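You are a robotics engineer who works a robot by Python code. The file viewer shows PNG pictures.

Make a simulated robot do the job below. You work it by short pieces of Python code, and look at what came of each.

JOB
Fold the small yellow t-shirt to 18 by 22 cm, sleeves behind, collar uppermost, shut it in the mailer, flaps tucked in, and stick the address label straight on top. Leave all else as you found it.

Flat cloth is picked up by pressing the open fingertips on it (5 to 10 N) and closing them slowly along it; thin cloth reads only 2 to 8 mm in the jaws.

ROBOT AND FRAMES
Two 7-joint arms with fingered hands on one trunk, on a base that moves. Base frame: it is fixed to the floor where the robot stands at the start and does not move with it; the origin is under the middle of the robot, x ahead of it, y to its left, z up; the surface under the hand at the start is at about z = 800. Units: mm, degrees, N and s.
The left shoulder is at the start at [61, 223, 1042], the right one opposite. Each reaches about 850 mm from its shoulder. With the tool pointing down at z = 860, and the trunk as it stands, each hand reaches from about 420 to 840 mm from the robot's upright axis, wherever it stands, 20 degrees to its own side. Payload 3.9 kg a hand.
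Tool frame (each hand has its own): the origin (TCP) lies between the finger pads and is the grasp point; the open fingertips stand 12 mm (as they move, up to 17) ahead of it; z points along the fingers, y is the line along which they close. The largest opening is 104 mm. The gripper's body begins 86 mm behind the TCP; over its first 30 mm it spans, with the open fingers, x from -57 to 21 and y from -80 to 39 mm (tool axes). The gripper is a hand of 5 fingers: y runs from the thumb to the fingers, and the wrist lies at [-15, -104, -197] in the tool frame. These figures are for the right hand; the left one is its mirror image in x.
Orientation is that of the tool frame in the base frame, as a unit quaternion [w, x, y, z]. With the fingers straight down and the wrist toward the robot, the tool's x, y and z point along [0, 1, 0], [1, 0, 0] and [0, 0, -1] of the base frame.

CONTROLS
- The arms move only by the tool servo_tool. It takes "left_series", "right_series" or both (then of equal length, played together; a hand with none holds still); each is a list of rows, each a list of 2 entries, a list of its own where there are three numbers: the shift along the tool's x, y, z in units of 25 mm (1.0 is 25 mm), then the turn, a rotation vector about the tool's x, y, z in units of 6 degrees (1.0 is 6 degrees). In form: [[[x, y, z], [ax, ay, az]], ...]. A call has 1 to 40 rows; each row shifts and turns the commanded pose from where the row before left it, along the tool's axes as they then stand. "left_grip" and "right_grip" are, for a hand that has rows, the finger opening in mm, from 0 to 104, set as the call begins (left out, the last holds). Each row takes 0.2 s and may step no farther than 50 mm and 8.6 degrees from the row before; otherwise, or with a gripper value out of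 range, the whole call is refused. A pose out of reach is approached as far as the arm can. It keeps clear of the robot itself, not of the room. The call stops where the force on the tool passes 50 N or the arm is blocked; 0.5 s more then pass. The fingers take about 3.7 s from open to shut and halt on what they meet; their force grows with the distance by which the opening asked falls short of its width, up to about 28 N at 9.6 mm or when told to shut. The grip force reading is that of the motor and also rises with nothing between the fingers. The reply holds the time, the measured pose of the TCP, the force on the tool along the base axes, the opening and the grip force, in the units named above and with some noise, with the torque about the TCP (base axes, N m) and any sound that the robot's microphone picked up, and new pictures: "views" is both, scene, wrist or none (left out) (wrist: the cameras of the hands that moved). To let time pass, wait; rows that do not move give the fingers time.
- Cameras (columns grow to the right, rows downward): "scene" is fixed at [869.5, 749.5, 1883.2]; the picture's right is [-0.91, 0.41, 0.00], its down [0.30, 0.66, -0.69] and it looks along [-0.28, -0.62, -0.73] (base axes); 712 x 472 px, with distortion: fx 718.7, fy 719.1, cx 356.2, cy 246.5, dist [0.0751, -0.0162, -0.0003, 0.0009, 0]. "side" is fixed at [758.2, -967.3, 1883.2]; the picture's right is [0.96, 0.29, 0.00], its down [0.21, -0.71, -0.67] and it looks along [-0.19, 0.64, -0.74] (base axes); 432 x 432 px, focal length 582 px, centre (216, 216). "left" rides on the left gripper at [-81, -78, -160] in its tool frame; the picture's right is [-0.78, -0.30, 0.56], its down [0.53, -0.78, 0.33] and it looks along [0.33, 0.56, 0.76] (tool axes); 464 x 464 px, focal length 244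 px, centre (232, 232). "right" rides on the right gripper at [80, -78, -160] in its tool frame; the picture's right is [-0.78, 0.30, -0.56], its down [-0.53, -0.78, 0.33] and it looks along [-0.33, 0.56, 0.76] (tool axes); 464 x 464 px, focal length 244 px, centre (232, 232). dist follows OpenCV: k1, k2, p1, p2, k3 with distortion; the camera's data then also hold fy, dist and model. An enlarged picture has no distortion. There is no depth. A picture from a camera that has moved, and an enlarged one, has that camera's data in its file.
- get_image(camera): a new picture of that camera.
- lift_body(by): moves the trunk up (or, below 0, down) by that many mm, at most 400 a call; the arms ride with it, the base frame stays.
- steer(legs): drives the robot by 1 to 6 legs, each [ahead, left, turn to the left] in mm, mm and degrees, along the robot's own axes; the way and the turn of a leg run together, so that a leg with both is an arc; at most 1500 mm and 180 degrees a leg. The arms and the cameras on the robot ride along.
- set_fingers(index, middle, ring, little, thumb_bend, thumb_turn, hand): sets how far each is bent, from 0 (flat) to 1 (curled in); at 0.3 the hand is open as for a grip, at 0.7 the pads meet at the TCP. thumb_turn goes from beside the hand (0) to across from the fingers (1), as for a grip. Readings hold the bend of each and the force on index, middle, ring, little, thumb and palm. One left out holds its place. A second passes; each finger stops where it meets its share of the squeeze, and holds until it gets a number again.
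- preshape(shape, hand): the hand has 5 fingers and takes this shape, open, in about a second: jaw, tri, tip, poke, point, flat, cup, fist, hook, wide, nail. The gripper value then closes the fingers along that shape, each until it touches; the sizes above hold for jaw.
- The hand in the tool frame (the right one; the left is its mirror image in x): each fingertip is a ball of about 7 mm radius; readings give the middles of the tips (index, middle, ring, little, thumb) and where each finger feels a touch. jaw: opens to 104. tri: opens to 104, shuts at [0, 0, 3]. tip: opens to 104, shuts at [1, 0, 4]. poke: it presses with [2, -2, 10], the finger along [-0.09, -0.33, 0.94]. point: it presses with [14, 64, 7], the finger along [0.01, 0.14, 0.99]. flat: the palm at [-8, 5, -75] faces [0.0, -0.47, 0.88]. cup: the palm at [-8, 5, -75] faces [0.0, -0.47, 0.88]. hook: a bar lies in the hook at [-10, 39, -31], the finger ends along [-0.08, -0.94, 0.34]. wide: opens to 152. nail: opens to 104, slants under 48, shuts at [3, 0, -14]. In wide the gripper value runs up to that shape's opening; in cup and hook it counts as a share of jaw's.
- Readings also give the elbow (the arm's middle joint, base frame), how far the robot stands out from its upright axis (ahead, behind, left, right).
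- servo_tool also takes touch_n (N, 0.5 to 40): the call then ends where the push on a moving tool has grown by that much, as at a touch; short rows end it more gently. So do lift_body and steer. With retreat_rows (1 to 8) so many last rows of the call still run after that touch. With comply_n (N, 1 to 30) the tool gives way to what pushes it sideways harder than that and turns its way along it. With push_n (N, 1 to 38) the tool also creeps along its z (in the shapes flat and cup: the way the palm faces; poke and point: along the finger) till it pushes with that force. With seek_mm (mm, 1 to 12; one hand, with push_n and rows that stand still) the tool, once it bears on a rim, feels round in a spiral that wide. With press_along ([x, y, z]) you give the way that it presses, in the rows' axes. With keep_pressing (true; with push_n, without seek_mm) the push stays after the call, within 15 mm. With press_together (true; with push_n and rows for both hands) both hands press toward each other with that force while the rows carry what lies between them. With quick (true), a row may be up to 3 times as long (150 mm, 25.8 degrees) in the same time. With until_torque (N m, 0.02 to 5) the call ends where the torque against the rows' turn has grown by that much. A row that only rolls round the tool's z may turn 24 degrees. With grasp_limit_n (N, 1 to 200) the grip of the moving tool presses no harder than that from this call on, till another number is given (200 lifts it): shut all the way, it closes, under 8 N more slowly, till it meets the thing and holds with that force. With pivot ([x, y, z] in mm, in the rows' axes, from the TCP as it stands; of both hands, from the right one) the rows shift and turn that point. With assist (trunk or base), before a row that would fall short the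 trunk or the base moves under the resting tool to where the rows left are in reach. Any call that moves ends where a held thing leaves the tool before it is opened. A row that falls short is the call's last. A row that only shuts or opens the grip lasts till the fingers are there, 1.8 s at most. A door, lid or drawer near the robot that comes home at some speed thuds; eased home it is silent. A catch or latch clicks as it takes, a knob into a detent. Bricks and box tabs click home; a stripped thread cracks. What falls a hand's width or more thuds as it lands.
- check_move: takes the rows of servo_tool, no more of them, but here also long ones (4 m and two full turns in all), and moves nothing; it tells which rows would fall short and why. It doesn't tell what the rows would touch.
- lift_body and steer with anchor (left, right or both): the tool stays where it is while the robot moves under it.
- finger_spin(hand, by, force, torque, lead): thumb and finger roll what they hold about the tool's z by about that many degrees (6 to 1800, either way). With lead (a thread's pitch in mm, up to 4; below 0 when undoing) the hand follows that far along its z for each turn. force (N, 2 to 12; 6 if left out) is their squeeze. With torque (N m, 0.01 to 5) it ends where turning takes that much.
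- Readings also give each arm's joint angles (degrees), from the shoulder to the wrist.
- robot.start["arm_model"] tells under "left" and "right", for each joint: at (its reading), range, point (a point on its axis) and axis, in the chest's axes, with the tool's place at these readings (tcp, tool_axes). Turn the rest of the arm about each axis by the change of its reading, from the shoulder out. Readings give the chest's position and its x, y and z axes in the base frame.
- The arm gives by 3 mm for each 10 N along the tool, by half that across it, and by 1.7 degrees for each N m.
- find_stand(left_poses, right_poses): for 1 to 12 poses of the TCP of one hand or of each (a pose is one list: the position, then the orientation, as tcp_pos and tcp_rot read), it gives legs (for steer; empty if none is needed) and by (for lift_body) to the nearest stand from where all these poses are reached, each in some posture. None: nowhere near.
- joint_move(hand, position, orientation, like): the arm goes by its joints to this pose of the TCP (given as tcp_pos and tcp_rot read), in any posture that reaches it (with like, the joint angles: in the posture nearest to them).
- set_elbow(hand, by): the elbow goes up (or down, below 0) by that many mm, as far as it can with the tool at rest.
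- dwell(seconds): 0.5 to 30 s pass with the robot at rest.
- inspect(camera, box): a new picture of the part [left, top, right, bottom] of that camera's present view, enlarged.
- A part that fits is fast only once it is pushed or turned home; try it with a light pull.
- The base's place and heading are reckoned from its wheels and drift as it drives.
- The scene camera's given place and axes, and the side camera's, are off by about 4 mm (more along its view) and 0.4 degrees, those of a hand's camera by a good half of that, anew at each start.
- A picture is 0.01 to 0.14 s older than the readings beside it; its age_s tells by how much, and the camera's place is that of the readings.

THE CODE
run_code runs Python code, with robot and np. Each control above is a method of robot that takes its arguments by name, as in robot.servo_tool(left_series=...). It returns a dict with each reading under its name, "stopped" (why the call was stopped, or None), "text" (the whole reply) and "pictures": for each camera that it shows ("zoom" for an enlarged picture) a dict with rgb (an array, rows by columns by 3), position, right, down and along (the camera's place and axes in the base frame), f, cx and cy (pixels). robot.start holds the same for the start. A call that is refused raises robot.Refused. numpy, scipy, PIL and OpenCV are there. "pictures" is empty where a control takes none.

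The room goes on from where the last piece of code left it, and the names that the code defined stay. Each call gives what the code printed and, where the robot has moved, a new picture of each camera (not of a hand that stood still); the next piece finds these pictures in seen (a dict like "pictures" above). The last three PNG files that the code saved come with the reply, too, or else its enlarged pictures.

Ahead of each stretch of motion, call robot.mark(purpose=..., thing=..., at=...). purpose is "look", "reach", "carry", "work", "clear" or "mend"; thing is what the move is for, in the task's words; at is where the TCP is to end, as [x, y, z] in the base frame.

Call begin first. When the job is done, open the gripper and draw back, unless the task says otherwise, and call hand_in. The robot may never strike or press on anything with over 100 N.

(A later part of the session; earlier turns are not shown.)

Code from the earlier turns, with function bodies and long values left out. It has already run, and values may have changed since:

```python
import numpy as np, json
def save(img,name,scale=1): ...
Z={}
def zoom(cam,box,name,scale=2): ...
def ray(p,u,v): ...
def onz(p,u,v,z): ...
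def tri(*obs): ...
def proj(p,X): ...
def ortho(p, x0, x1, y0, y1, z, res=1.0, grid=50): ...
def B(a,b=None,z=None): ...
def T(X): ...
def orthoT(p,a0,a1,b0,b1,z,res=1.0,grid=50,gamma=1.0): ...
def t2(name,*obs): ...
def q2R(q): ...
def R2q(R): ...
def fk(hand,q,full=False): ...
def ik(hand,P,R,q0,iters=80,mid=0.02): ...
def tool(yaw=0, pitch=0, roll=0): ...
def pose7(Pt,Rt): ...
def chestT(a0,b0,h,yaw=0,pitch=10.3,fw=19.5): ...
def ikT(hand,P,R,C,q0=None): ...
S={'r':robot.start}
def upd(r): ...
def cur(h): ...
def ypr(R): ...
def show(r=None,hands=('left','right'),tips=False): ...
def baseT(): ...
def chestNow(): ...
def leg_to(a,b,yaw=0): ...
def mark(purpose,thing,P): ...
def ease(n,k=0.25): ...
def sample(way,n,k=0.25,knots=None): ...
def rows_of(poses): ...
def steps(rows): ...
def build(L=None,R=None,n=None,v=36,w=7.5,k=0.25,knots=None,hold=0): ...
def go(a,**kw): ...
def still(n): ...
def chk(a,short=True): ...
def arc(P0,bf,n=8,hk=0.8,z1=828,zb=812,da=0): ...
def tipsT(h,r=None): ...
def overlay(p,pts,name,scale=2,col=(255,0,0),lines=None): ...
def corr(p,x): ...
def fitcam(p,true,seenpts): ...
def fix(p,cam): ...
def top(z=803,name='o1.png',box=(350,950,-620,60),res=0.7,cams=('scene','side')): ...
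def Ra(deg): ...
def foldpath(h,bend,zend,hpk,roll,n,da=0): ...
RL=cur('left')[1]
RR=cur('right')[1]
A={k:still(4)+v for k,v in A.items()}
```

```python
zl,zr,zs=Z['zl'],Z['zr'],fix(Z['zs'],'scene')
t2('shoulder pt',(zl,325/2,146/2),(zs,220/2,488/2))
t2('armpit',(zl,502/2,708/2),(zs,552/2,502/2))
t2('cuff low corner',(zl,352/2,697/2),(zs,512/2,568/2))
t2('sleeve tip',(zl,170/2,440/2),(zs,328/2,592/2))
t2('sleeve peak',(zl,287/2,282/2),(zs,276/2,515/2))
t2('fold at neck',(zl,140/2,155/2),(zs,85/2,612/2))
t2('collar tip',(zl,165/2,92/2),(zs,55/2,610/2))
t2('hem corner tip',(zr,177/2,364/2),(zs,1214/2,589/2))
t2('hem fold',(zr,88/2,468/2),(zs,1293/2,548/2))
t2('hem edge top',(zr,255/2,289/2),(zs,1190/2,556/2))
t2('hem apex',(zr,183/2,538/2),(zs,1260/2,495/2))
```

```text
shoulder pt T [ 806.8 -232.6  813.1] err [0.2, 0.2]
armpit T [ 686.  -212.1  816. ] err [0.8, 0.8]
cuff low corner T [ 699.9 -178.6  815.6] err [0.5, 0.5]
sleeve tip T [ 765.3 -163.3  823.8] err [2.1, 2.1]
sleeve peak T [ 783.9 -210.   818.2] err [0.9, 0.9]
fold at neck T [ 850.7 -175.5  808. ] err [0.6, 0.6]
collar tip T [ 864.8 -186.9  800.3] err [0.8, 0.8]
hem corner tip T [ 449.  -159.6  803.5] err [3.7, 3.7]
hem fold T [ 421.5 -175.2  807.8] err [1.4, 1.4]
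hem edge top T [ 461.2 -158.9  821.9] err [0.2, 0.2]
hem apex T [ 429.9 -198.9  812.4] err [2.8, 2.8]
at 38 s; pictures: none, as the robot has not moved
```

```python
RL=Ra(12)@tool(0); RR=Ra(-4)@tool(5)
A=build(L=[([738,-178,858],RL),([738,-180,836],RL),([738,-197,822],RL),([738,-228,822],RL)],
        R=[([492,-168,860],RR),([492,-162,835],RR),([492,-179,822],RR),([492,-206,822],RR)],n=16,knots=[0,6,8.5,11,16],k=0.1)
chk(A)
mark('mend','small yellow t-shirt',[738,-320,822])
r=go(A,left_grip=36,right_grip=48)
print(tipsT('left'),tipsT('right'))
_=top(cams=('scene',)); zoom('left',[200,180,400,380],'zl',2); zoom('right',[80,190,280,390],'zr',2)
```

```text
{'left_series': (16, array([17.7,  1.4])), 'right_series': (16, array([23.4,  6.8]))} every row is in reach
t 42.2 stopped: None
  left P [ 736.9 -227.2  822.4] x[0.01 0.98 0.22] y[ 1.   -0.01 -0.  ] z[-0.    0.22 -0.98] F [0.  0.2 0.1] w 33.8 gf 0.0 ff [0.0, 0.0, 0.0, 0.0, 0.1, 0.0]
      q [60.2, 9.9, -84.1, 69.7, 22.8, -74.2, 65.4] elbow [ 473.1   -4.5 1080. ]
  right P [ 492.5 -205.6  822.7] x[-0.08  0.99 -0.07] y[ 1.    0.08 -0.01] z[ 0.   -0.07 -1.  ] F [0.  0.  0.6] w 48.3 gf 0.1 ff [0.0, 0.0, 0.0, 0.1, 0.0, 0.1]
      q [25.9, 6.4, -74.2, 108.1, -9.5, -99.0, 66.0] elbow [ 333.6 -504.3  949. ]
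   | left joints allow a turn about the tool's z of: [100.0, -60.0]
   | right joints allow a turn about the tool's z of: [30.0, -110.0]
[[ 761.8 -232.2  816.1]
 [ 762.  -215.5  820.3]
 [ 763.4 -199.5  827.8]
 [ 765.3 -188.   843.2]
 [ 711.5 -226.3  819.4]] [[ 522.4 -197.5  817.9]
 [ 524.6 -214.5  820.1]
 [ 526.2 -231.5  824.3]
 [ 529.6 -244.5  837.8]
 [ 460.7 -208.5  820. ]]
at 42 s; pictures: scene, right, left, side, top_scene.png, zl.png, zr.png
```

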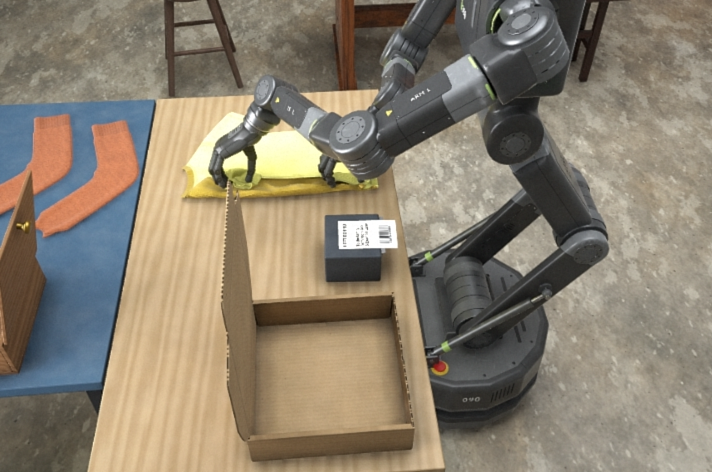

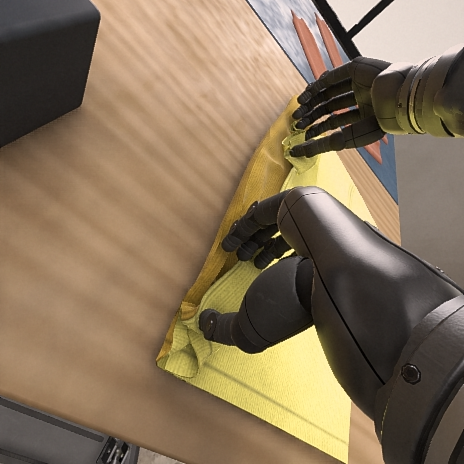

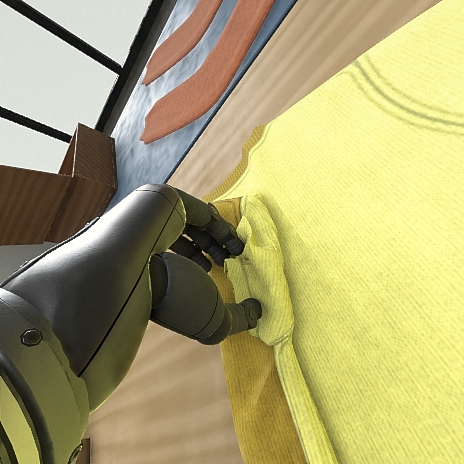

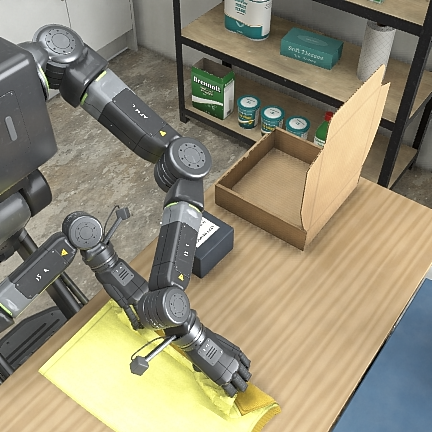

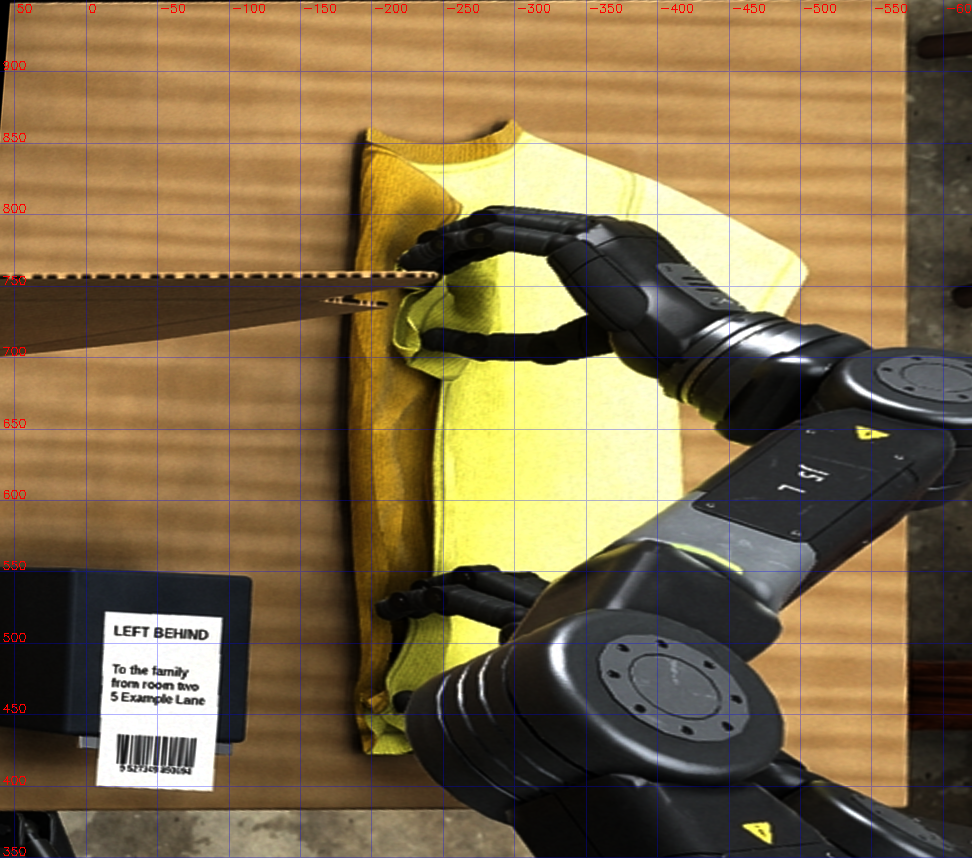

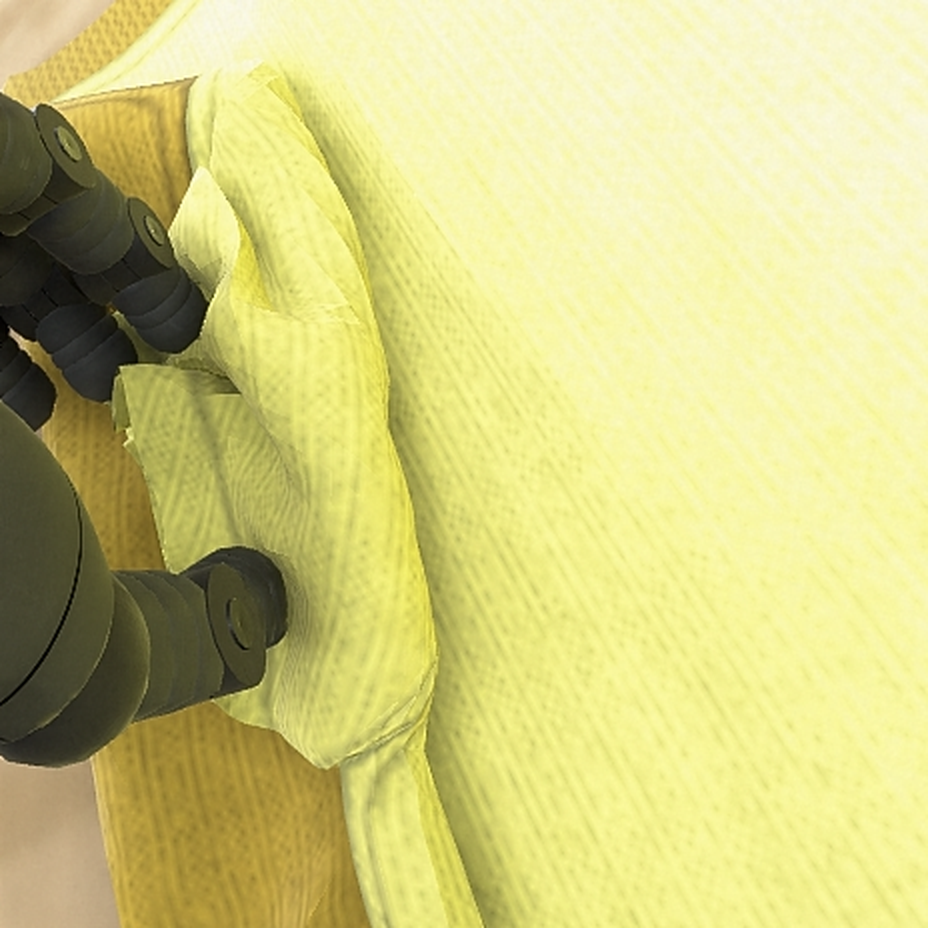

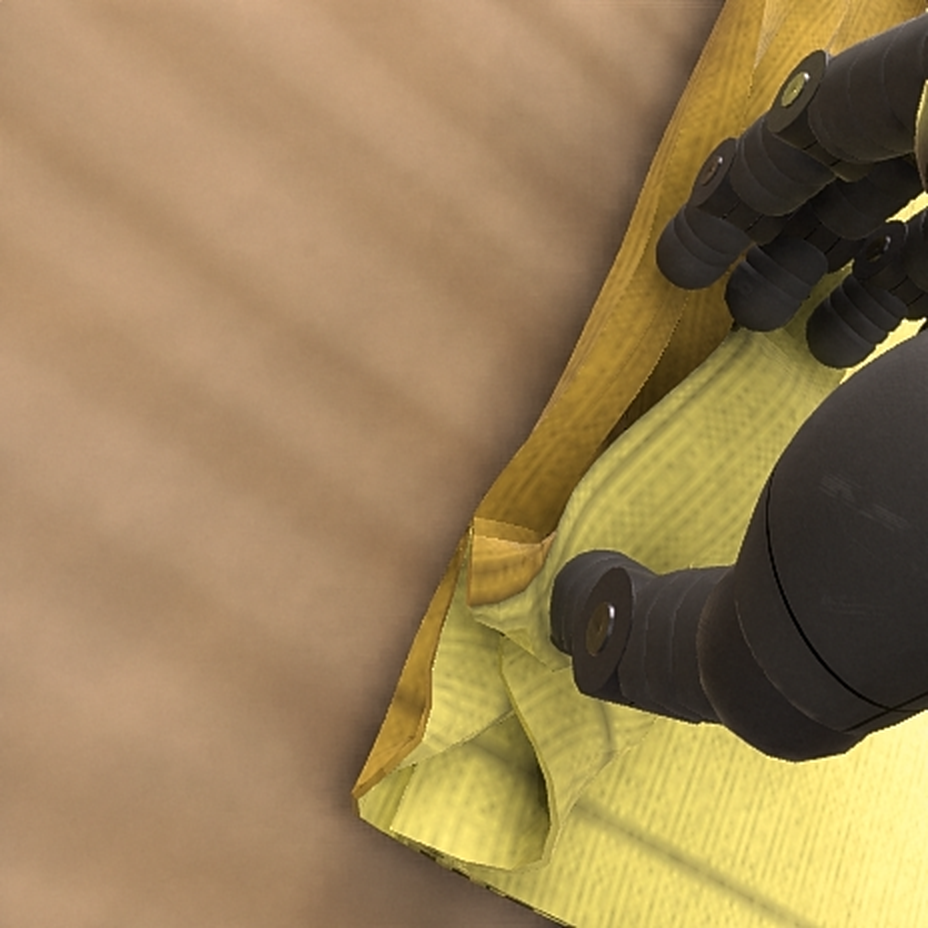

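```python
PL,RL=cur('left');PR,RR=cur('right')
A=build(L=[([737,-226,817],Ra(-6)@RL),([737,-201,817],Ra(-6)@RL)],R=[([492,-204,817],RR),([492,-180,817],RR)],n=7,knots=[0,2,7],k=0.1)
mark('mend','small yellow t-shirt',[737,-201,817])
r=go(A)
_=top()
```

```text
t 44.3 stopped: None
  left P [ 737.4 -202.4  817.8] x[0.01 0.99 0.11] y[ 1.   -0.01  0.  ] z[ 0.    0.11 -0.99] F [-0.2 -1.   2.6] w 37.3 gf 0.0 ff [0.0, 0.0, 0.0, 0.0, 0.0, 0.1]
      q [57.9, 17.0, -81.1, 75.0, 23.6, -68.2, 65.9] elbow [ 460.6   35.7 1073. ]
  right P [ 491.3 -180.4  817.2] x[-0.08  0.99 -0.07] y[ 1.    0.08 -0.  ] z[ 0.   -0.07 -1.  ] F [-0.  -0.9  2.8] w 48.5 gf 0.1 ff [0.0, 0.0, 0.0, 0.0, 0.0, 0.0]
      q [25.8, 2.2, -75.0, 103.3, -10.7, -98.3, 66.5] elbow [ 333.3 -480.   948. ]
   | left joints allow a turn about the tool's z of: [100.0, -70.0]
   | right joints allow a turn about the tool's z of: [20.0, -120.0]
at 44 s; pictures: scene, right, left, side, top_scene.png, top_side.png
```

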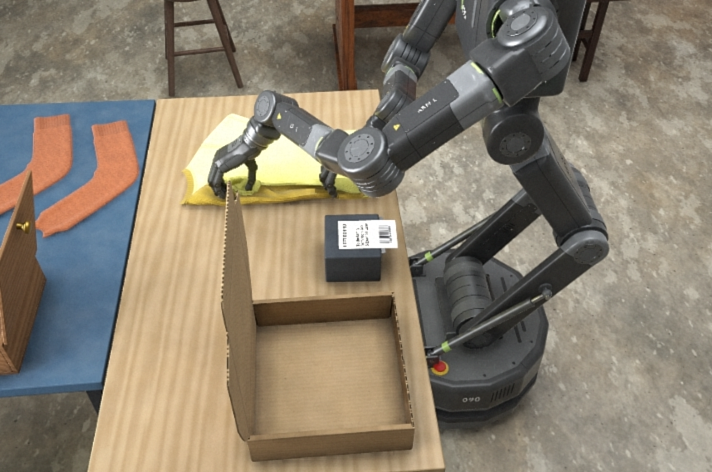

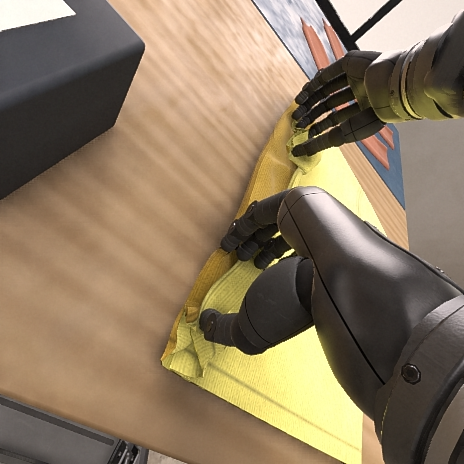

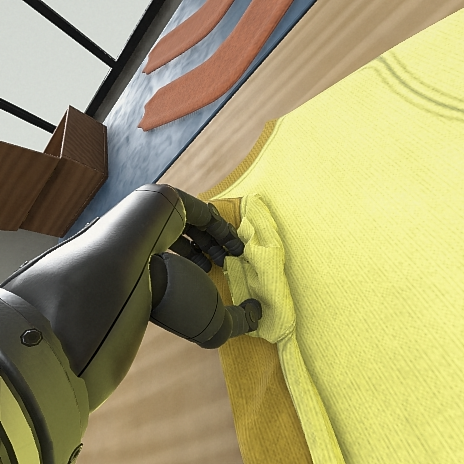

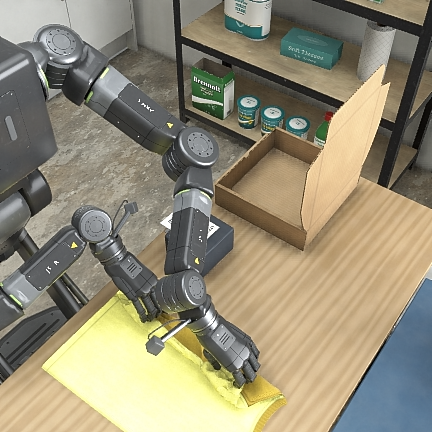

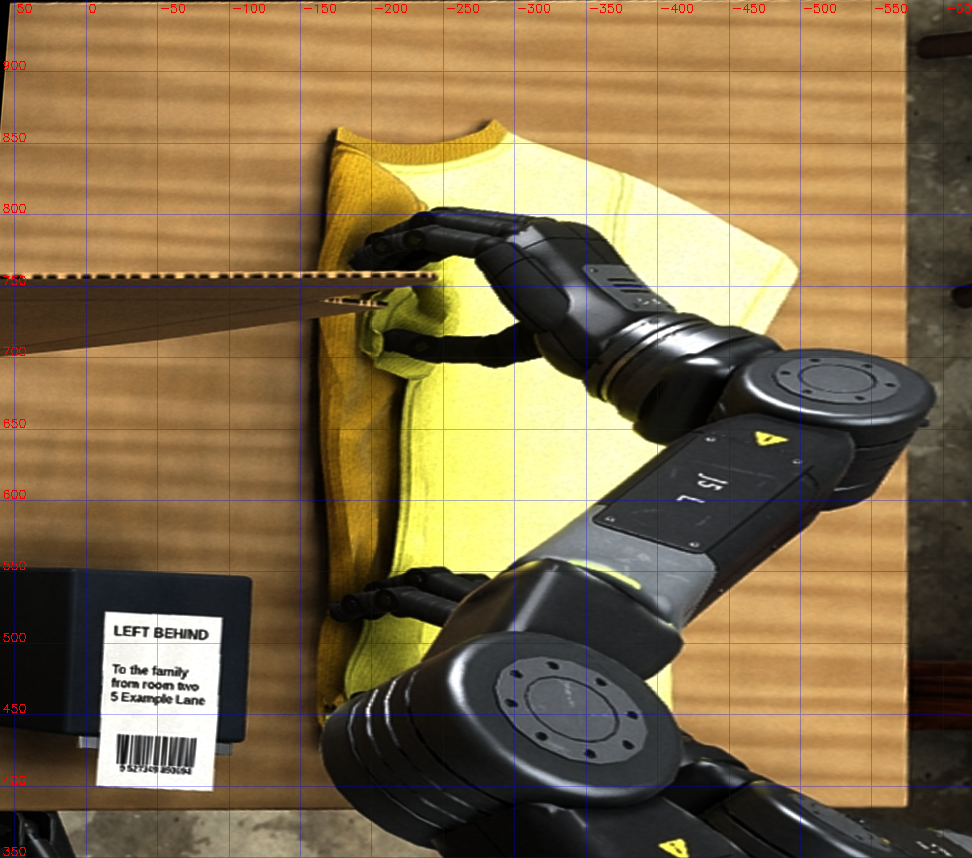

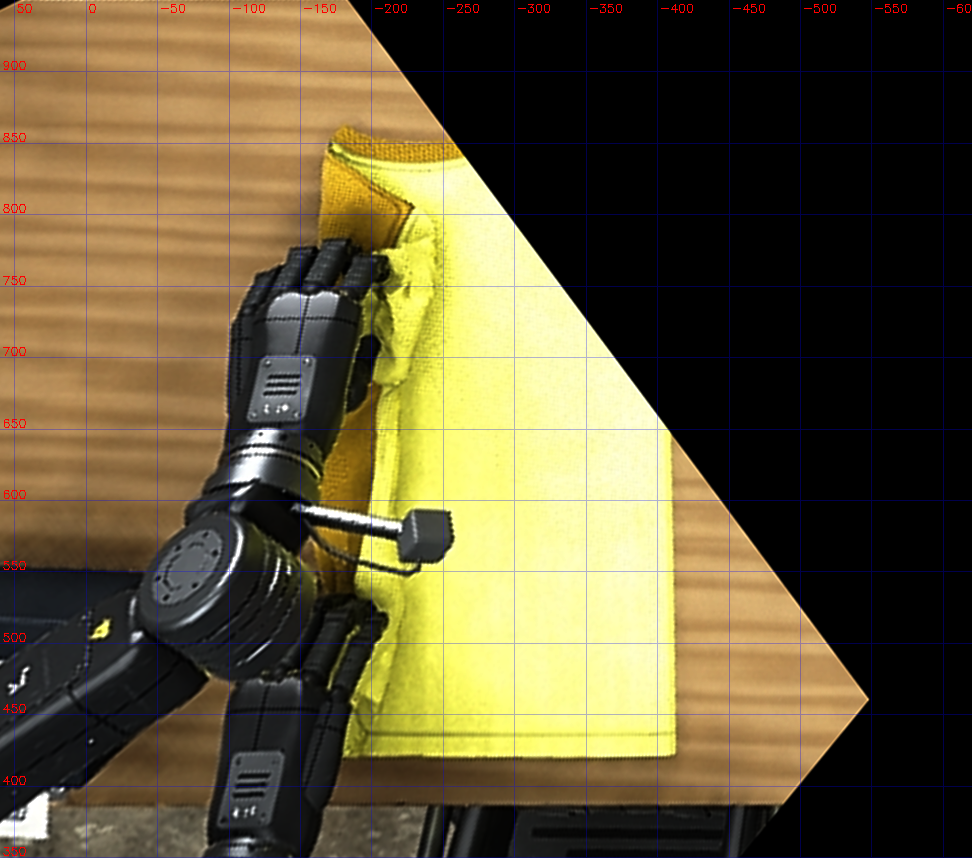

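```python
C=chestNow(); print(C[0])
tests=[('right',[735,-458,812],tool(62)),('right',[735,-342,900],Ra(-20)@tool(62)),('right',[735,-265,830],Ra(-40)@tool(62)),('right',[735,-265,830],Ra(-55)@tool(62)),
       ('left',[441,-391,812],tool(-90)),('left',[441,-345,850],Ra(-25)@tool(-90)),('left',[441,-305,828],Ra(-50)@tool(-90)),('left',[441,-391,812],tool(-75)),('left',[441,-305,828],Ra(-50)@tool(-75))]
for da in (0,20,40,60):
    C2=(C[0]+np.array([da,0,0]),C[1]); out=[]
    for h,P,R in tests:
        q,ep,er,mg,pts=ikT(h,P,R,C2,S['r'][h+'_joint angles'])
        out.append('%3d/%3d'%(ep+er,mg))
    print(da,' '.join(out))
```

```text
[ 149.  -262.  1241.4]
0   0/ 55   0/ 41   0/ 13  22/  2   0/ 36   0/ 33   0/ 49   0/ 36   0/ 45
20   0/ 59   0/ 42   0/ 17   0/  0   0/ 36   0/ 30   0/ 46   0/ 36   0/ 42
40   0/ 62   0/ 42   0/ 20   0/  7   0/ 36   0/ 27   0/ 43   0/ 33   0/ 40
60   0/ 65   0/ 41   0/ 23   0/ 11   0/ 34   0/ 24   0/ 40   0/ 31   0/ 37
at 44 s; pictures: none, as the robot has not moved
```

```python
PL,RL=cur('left');PR,RR=cur('right')
A=build(L=[(PL+[0,0,30],RL),([690,-190,885],tool(-12)),([520,-230,885],tool(-55)),([446,-360,858],tool(-88)),([441,-390,834],tool(-90))],
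        R=[(PR+[0,-3,30],RR),([520,-350,885],tool(25)),([640,-455,885],tool(52)),([727,-460,858],tool(62)),([735,-458,834],tool(62))],knots=[0,2.2,6.5,11.5,16,18.5],k=0.12,v=40,w=8.2)
chk(A)
pL=np.array([441,-390,834.]);pR=np.array([735,-458,834.])
def foldposes(P0,R0,bend,zend,hpk,roll,n,da=0):
    out=[]
    for t in ease(n,0.25):
        c=(1-np.cos(np.pi*t))/2
        out.append((np.array([P0[0]+da*c,P0[1]+(bend-P0[1])*c,P0[2]+(zend-P0[2])*c+hpk*np.sin(np.pi*t)]),Ra(roll*c)@R0))
    return out
FL=[(pL,tool(-90))]+foldposes(pL-[0,0,22],tool(-90),-305,828,28,-50,8); FR=[(pR,tool(62))]+foldposes(pR-[0,0,22],tool(62),-265,830,75,-40,8)
chk({'left_series':A['left_series']+rows_of(FL),'right_series':A['right_series']+rows_of(FR)})
```

```text
{'left_series': (28, array([30.8,  6.3])), 'right_series': (28, array([38.6,  4. ]))} every row is in reach
{'left_series': (37, array([30.8, 12. ])), 'right_series': (37, array([48.1,  9.6]))} every row is in reach
at 44 s; pictures: scene, side
```

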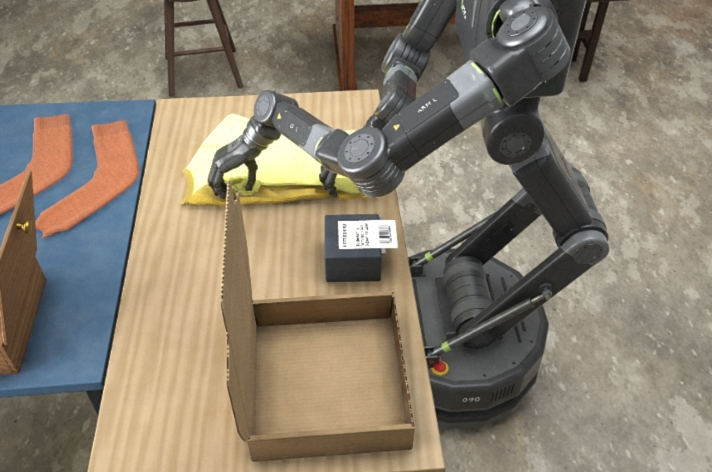

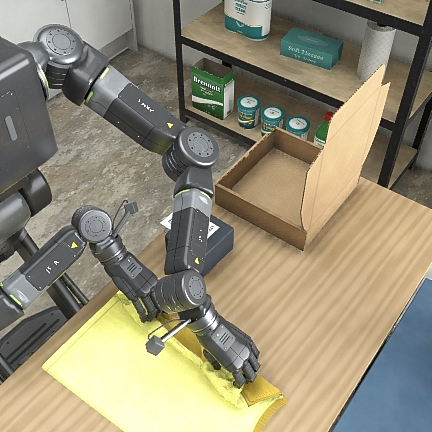

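```python
A=build(L=[(PL+[0,0,30],RL),([690,-190,885],tool(-12)),([520,-230,885],tool(-55)),([441,-388,850],tool(-90))],
        R=[(PR+[0,-3,30],RR),([520,-350,885],tool(25)),([640,-455,885],tool(52)),([735,-458,850],tool(62))],knots=[0,2.2,6.5,11.5,17],k=0.12,v=42,w=8.2)
chk(A)
mark('reach','small yellow t-shirt',[735,-458,813])
r=go(A)
for h in ('left','right'): 
    p=robot.get_image(camera=h)['pictures'][h]; save(orthoT(p,380,900,-560,-100,803,0.55),'top_%s.png'%h)
_=top(cams=('scene',))
```

```text
{'left_series': (24, array([33.4,  6.8])), 'right_series': (24, array([41.3,  4.3]))} every row is in reach
t 50.2 stopped: None
  left P [ 441.9 -388.3  848.7] x[ 1.    0.01 -0.  ] y[ 0.01 -1.   -0.01] z[-0.    0.01 -1.  ] F [-0.   0.1 -0.1] w 34.7 gf 0.1 ff [0.0, 0.0, 0.1, 0.1, 0.0, 0.1]
      q [62.0, 13.6, -98.3, 106.3, 54.0, -47.9, 9.2] elbow [ 472.8   16.7 1087. ]
  right P [ 736.  -458.3  848.6] x[-0.88  0.47  0.01] y[0.47 0.88 0.01] z[-0.    0.01 -1.  ] F [-0.3 -0.1  0.2] w 48.5 gf 0.0 ff [0.0, 0.1, 0.0, 0.0, 0.0, 0.0]
      q [52.4, 34.1, -55.9, 65.2, 85.1, -58.5, -48.0] elbow [ 413.7 -657.1 1079. ]
   | left joints allow a turn about the tool's z of: [130.0, -100.0]
   | right joints allow a turn about the tool's z of: [180.0, -40.0]
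at 50 s; pictures: scene, right, left, side, top_left.png, top_right.png, top_scene.png
```

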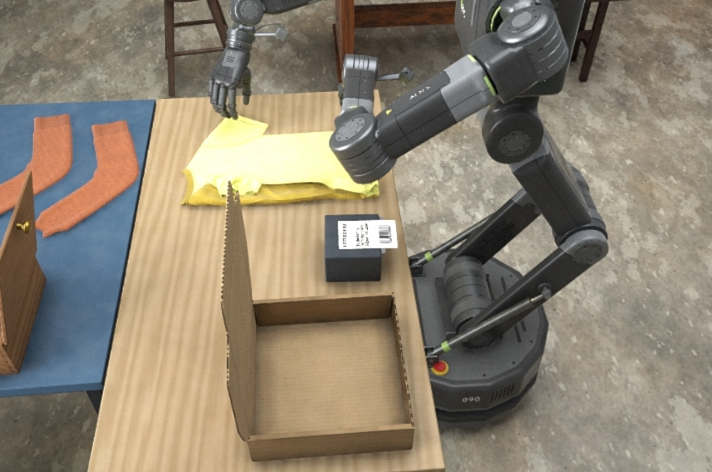

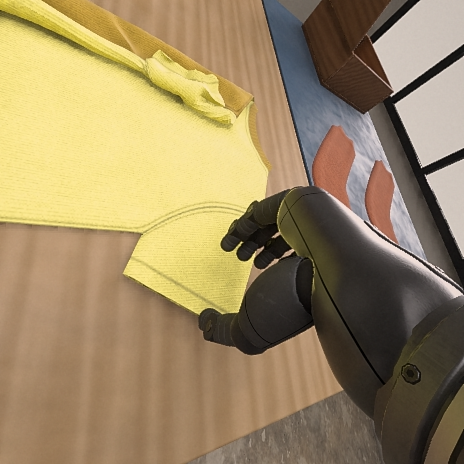

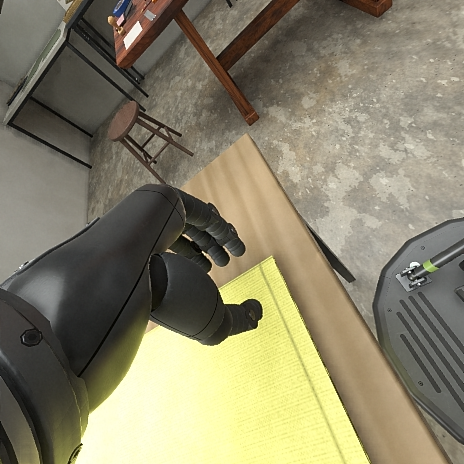

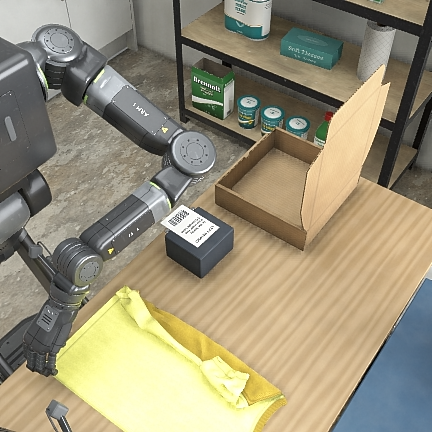

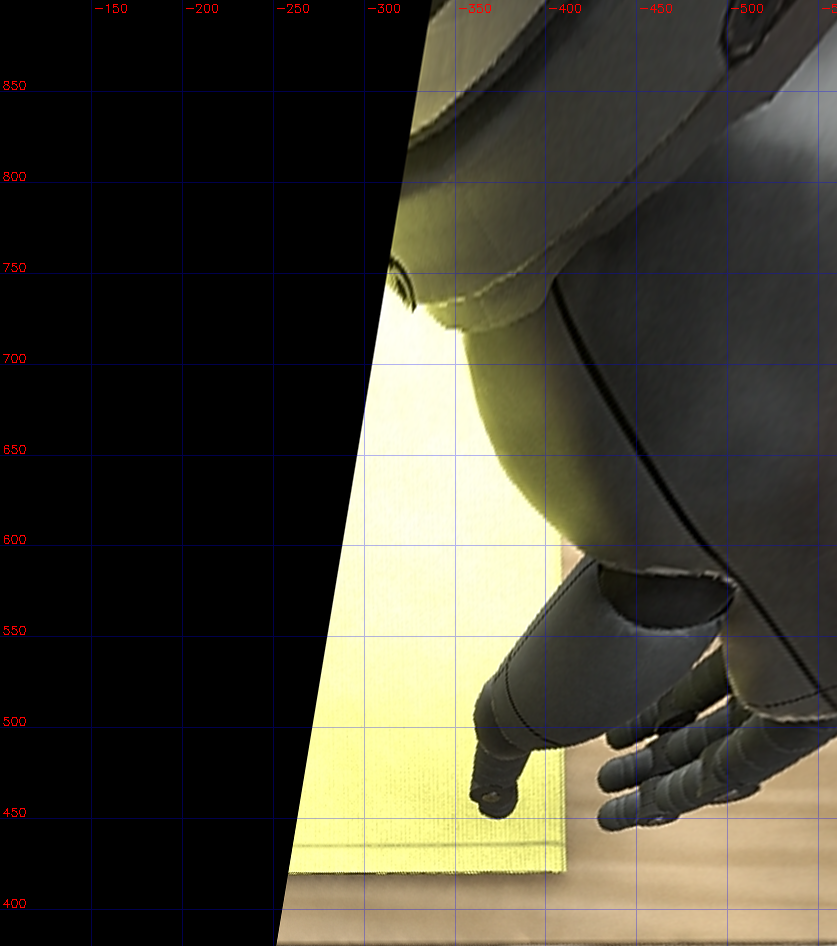

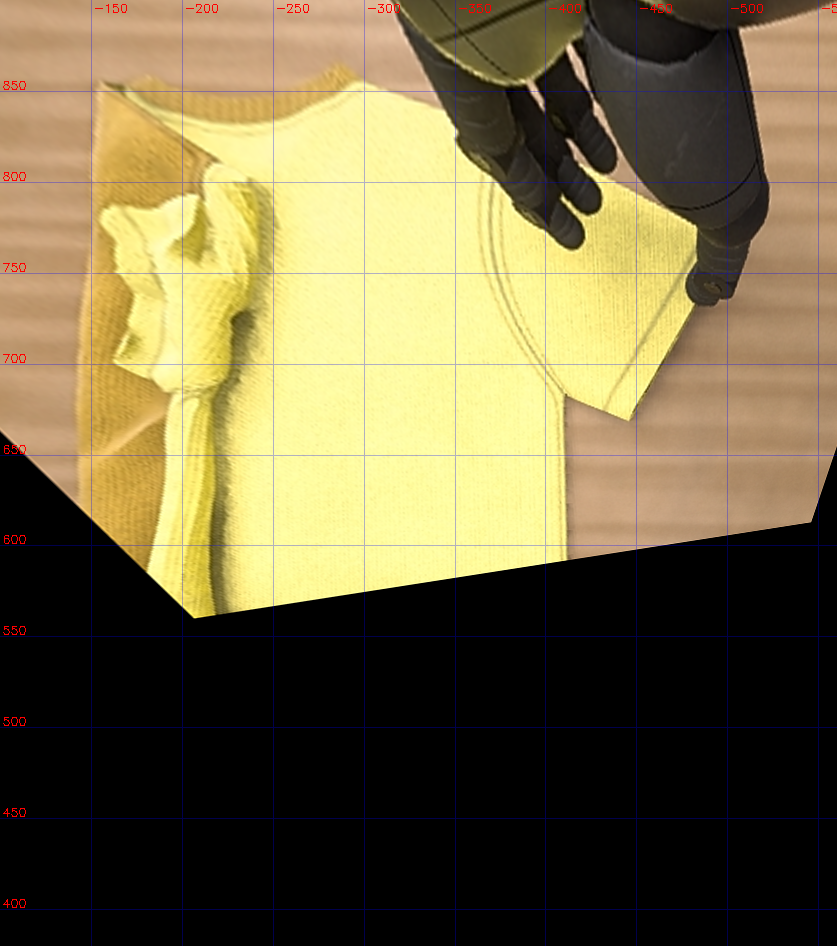

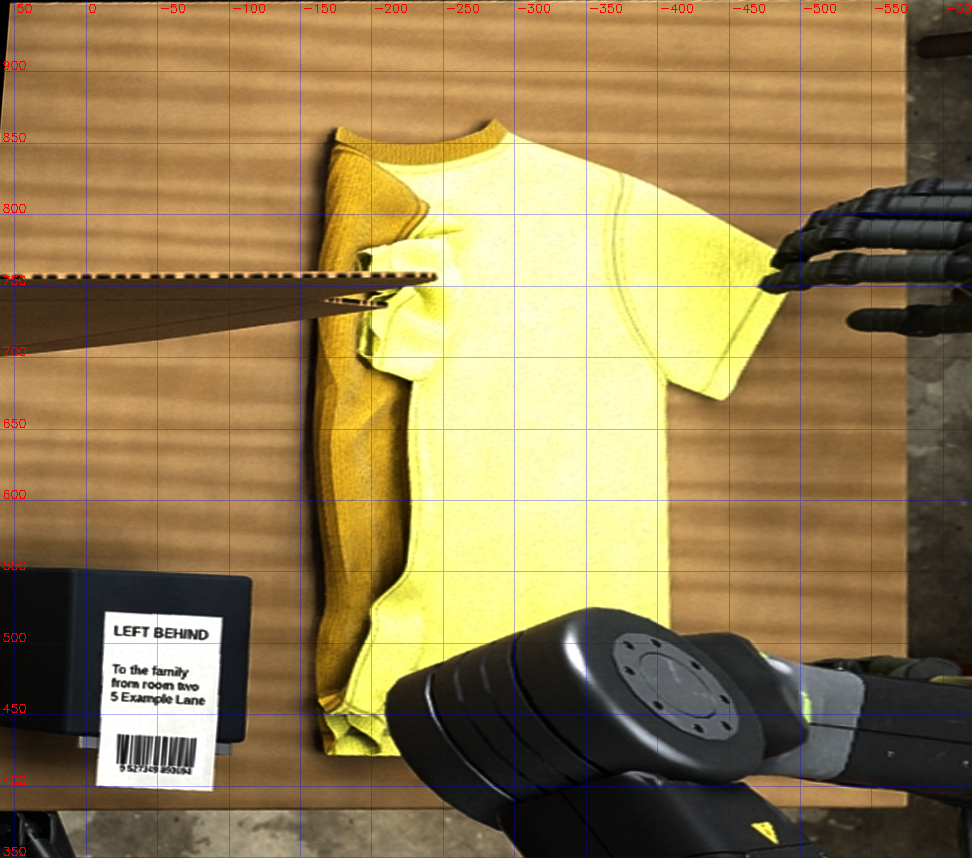

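```python
A=build(L=[([441,-389,817],tool(-90))],R=[([736,-456,817],tool(62))],n=5,hold=5)
r=go(A,push_n=7,left_grip=27,right_grip=30)
print(tipsT('left'),tipsT('right'))
zoom('left',[170,190,330,350],'zl',1.5); zoom('right',[130,190,290,350],'zr',1.5)
```

```text
t 52.8 stopped: None
  left P [ 440.6 -389.7  812.5] x[ 1. -0.  0.] y[-0. -1.  0.] z[ 0. -0. -1.] F [ 0.1 -0.9  5.6] w 27.4 gf 0.0 ff [0.0, 0.0, 0.1, 0.1, 0.0, 0.1]
      q [58.4, 13.0, -100.2, 101.7, 51.5, -43.9, 6.4] elbow [ 462.5   13.  1069. ]
  right P [ 736.7 -454.1  813.3] x[-0.89  0.46 -0.01] y[ 0.46  0.89 -0.  ] z[ 0. -0. -1.] F [0.3 0.5 6.6] w 29.9 gf 0.1 ff [0.1, 0.0, 0.0, 0.1, 0.1, 0.1]
      q [50.5, 30.9, -55.9, 59.6, 84.6, -56.0, -52.7] elbow [ 415.5 -641.6 1066. ]
   | left joints allow a turn about the tool's z of: [120.0, -100.0]
   | right joints allow a turn about the tool's z of: [170.0, -40.0]
[[ 434.9 -411.5  808.4]
 [ 451.1 -410.8  808.5]
 [ 468.7 -410.5  811.7]
 [ 483.5 -413.1  824.3]
 [ 440.  -369.4  809.6]] [[ 741.9 -431.7  809.1]
 [ 756.7 -439.7  809.4]
 [ 772.2 -447.3  813.6]
 [ 786.5 -452.1  825.4]
 [ 727.2 -474.1  810.1]]
at 53 s; pictures: scene, right, left, side, zl.png, zr.png
```

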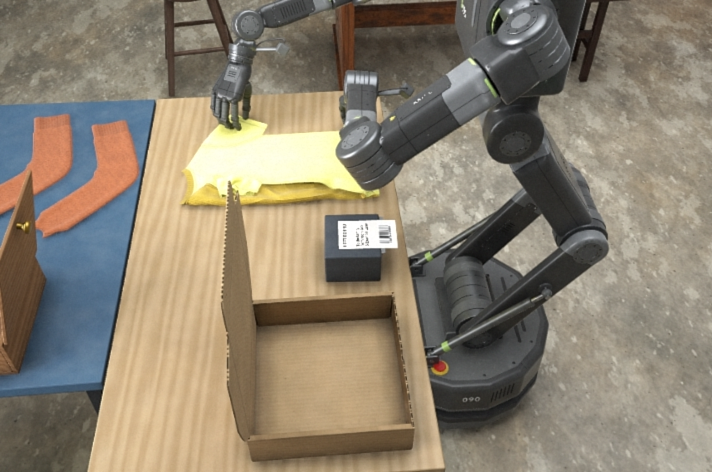

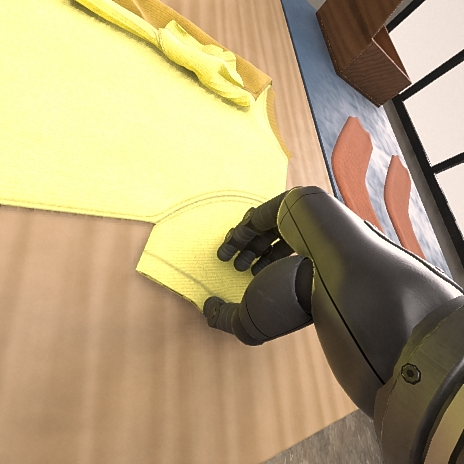

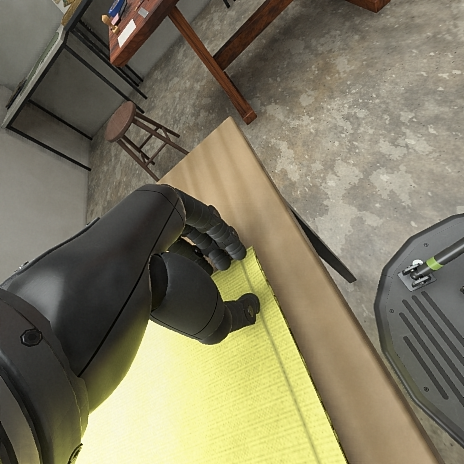

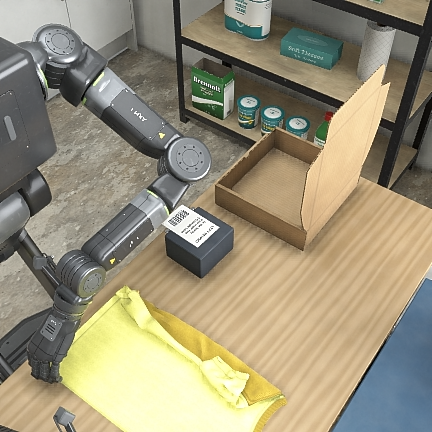

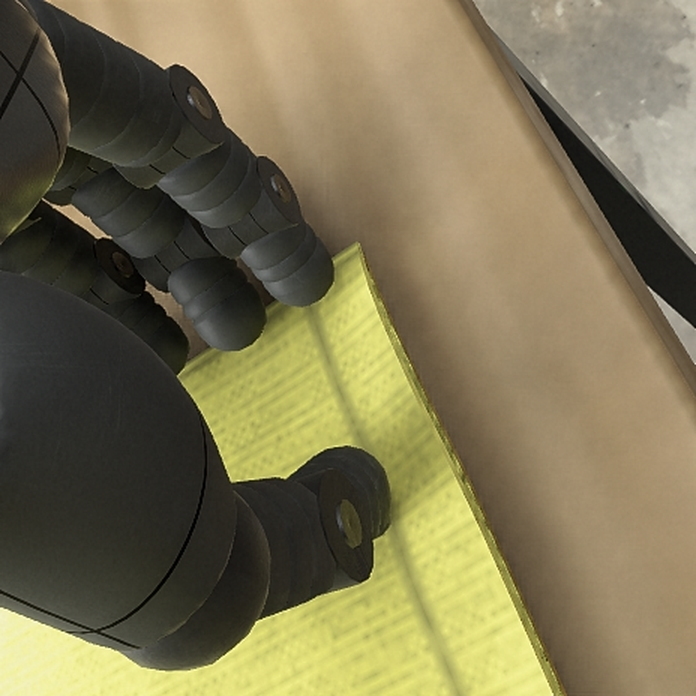

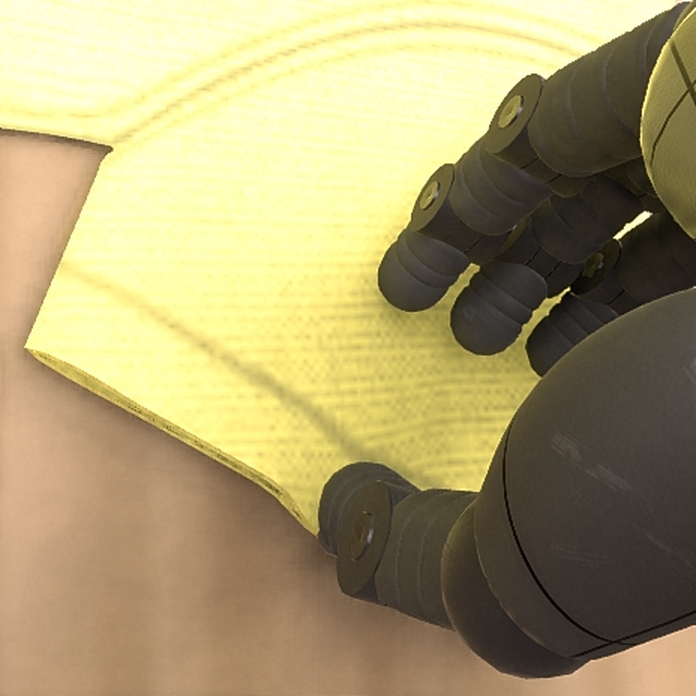

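```python
r=go({'left_series':still(7),'right_series':still(7)},push_n=7,left_grip=0,right_grip=0)
print(tipsT('left'),tipsT('right'))
zoom('left',[170,190,330,350],'zl',1.5); zoom('right',[130,190,290,350],'zr',1.5)
_=top(cams=('scene',))
```

```text
t 56.4 stopped: None
  left P [ 439.5 -389.4  812.8] x[ 1. -0. -0.] y[-0.   -1.    0.01] z[-0.   -0.01 -1.  ] F [-1.1  1.4  8.6] w 1.4 gf 27.6 ff [0.1, 0.1, 0.0, 0.0, 0.1, 0.1]
      q [58.3, 13.2, -100.1, 101.8, 51.7, -43.5, 6.1] elbow [ 461.8   14.8 1068. ]
  right P [ 735.8 -455.1  813.6] x[-0.89  0.46 -0.  ] y[ 0.46  0.89 -0.  ] z[ 0. -0. -1.] F [-0.6 -0.3  6.1] w 0.0 gf 27.8 ff [0.1, 0.1, 0.0, 0.0, 0.0, 0.0]
      q [50.5, 31.0, -55.8, 59.6, 84.6, -56.2, -52.8] elbow [ 415.5 -641.6 1066. ]
   | left joints allow a turn about the tool's z of: [120.0, -100.0]
   | right joints allow a turn about the tool's z of: [170.0, -40.0]
[[ 433.4 -401.5  808. ]
 [ 451.4 -392.7  811.8]
 [ 467.6 -391.7  812.3]
 [ 482.5 -392.8  824.7]
 [ 438.3 -389.   812.5]] [[ 732.  -448.7  809.3]
 [ 746.2 -459.   809.7]
 [ 759.9 -468.5  813.9]
 [ 774.6 -474.   825.1]
 [ 733.5 -462.7  810.9]]
at 59 s; pictures: scene, right, left, side, zl.png, zr.png, top_scene.png
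```

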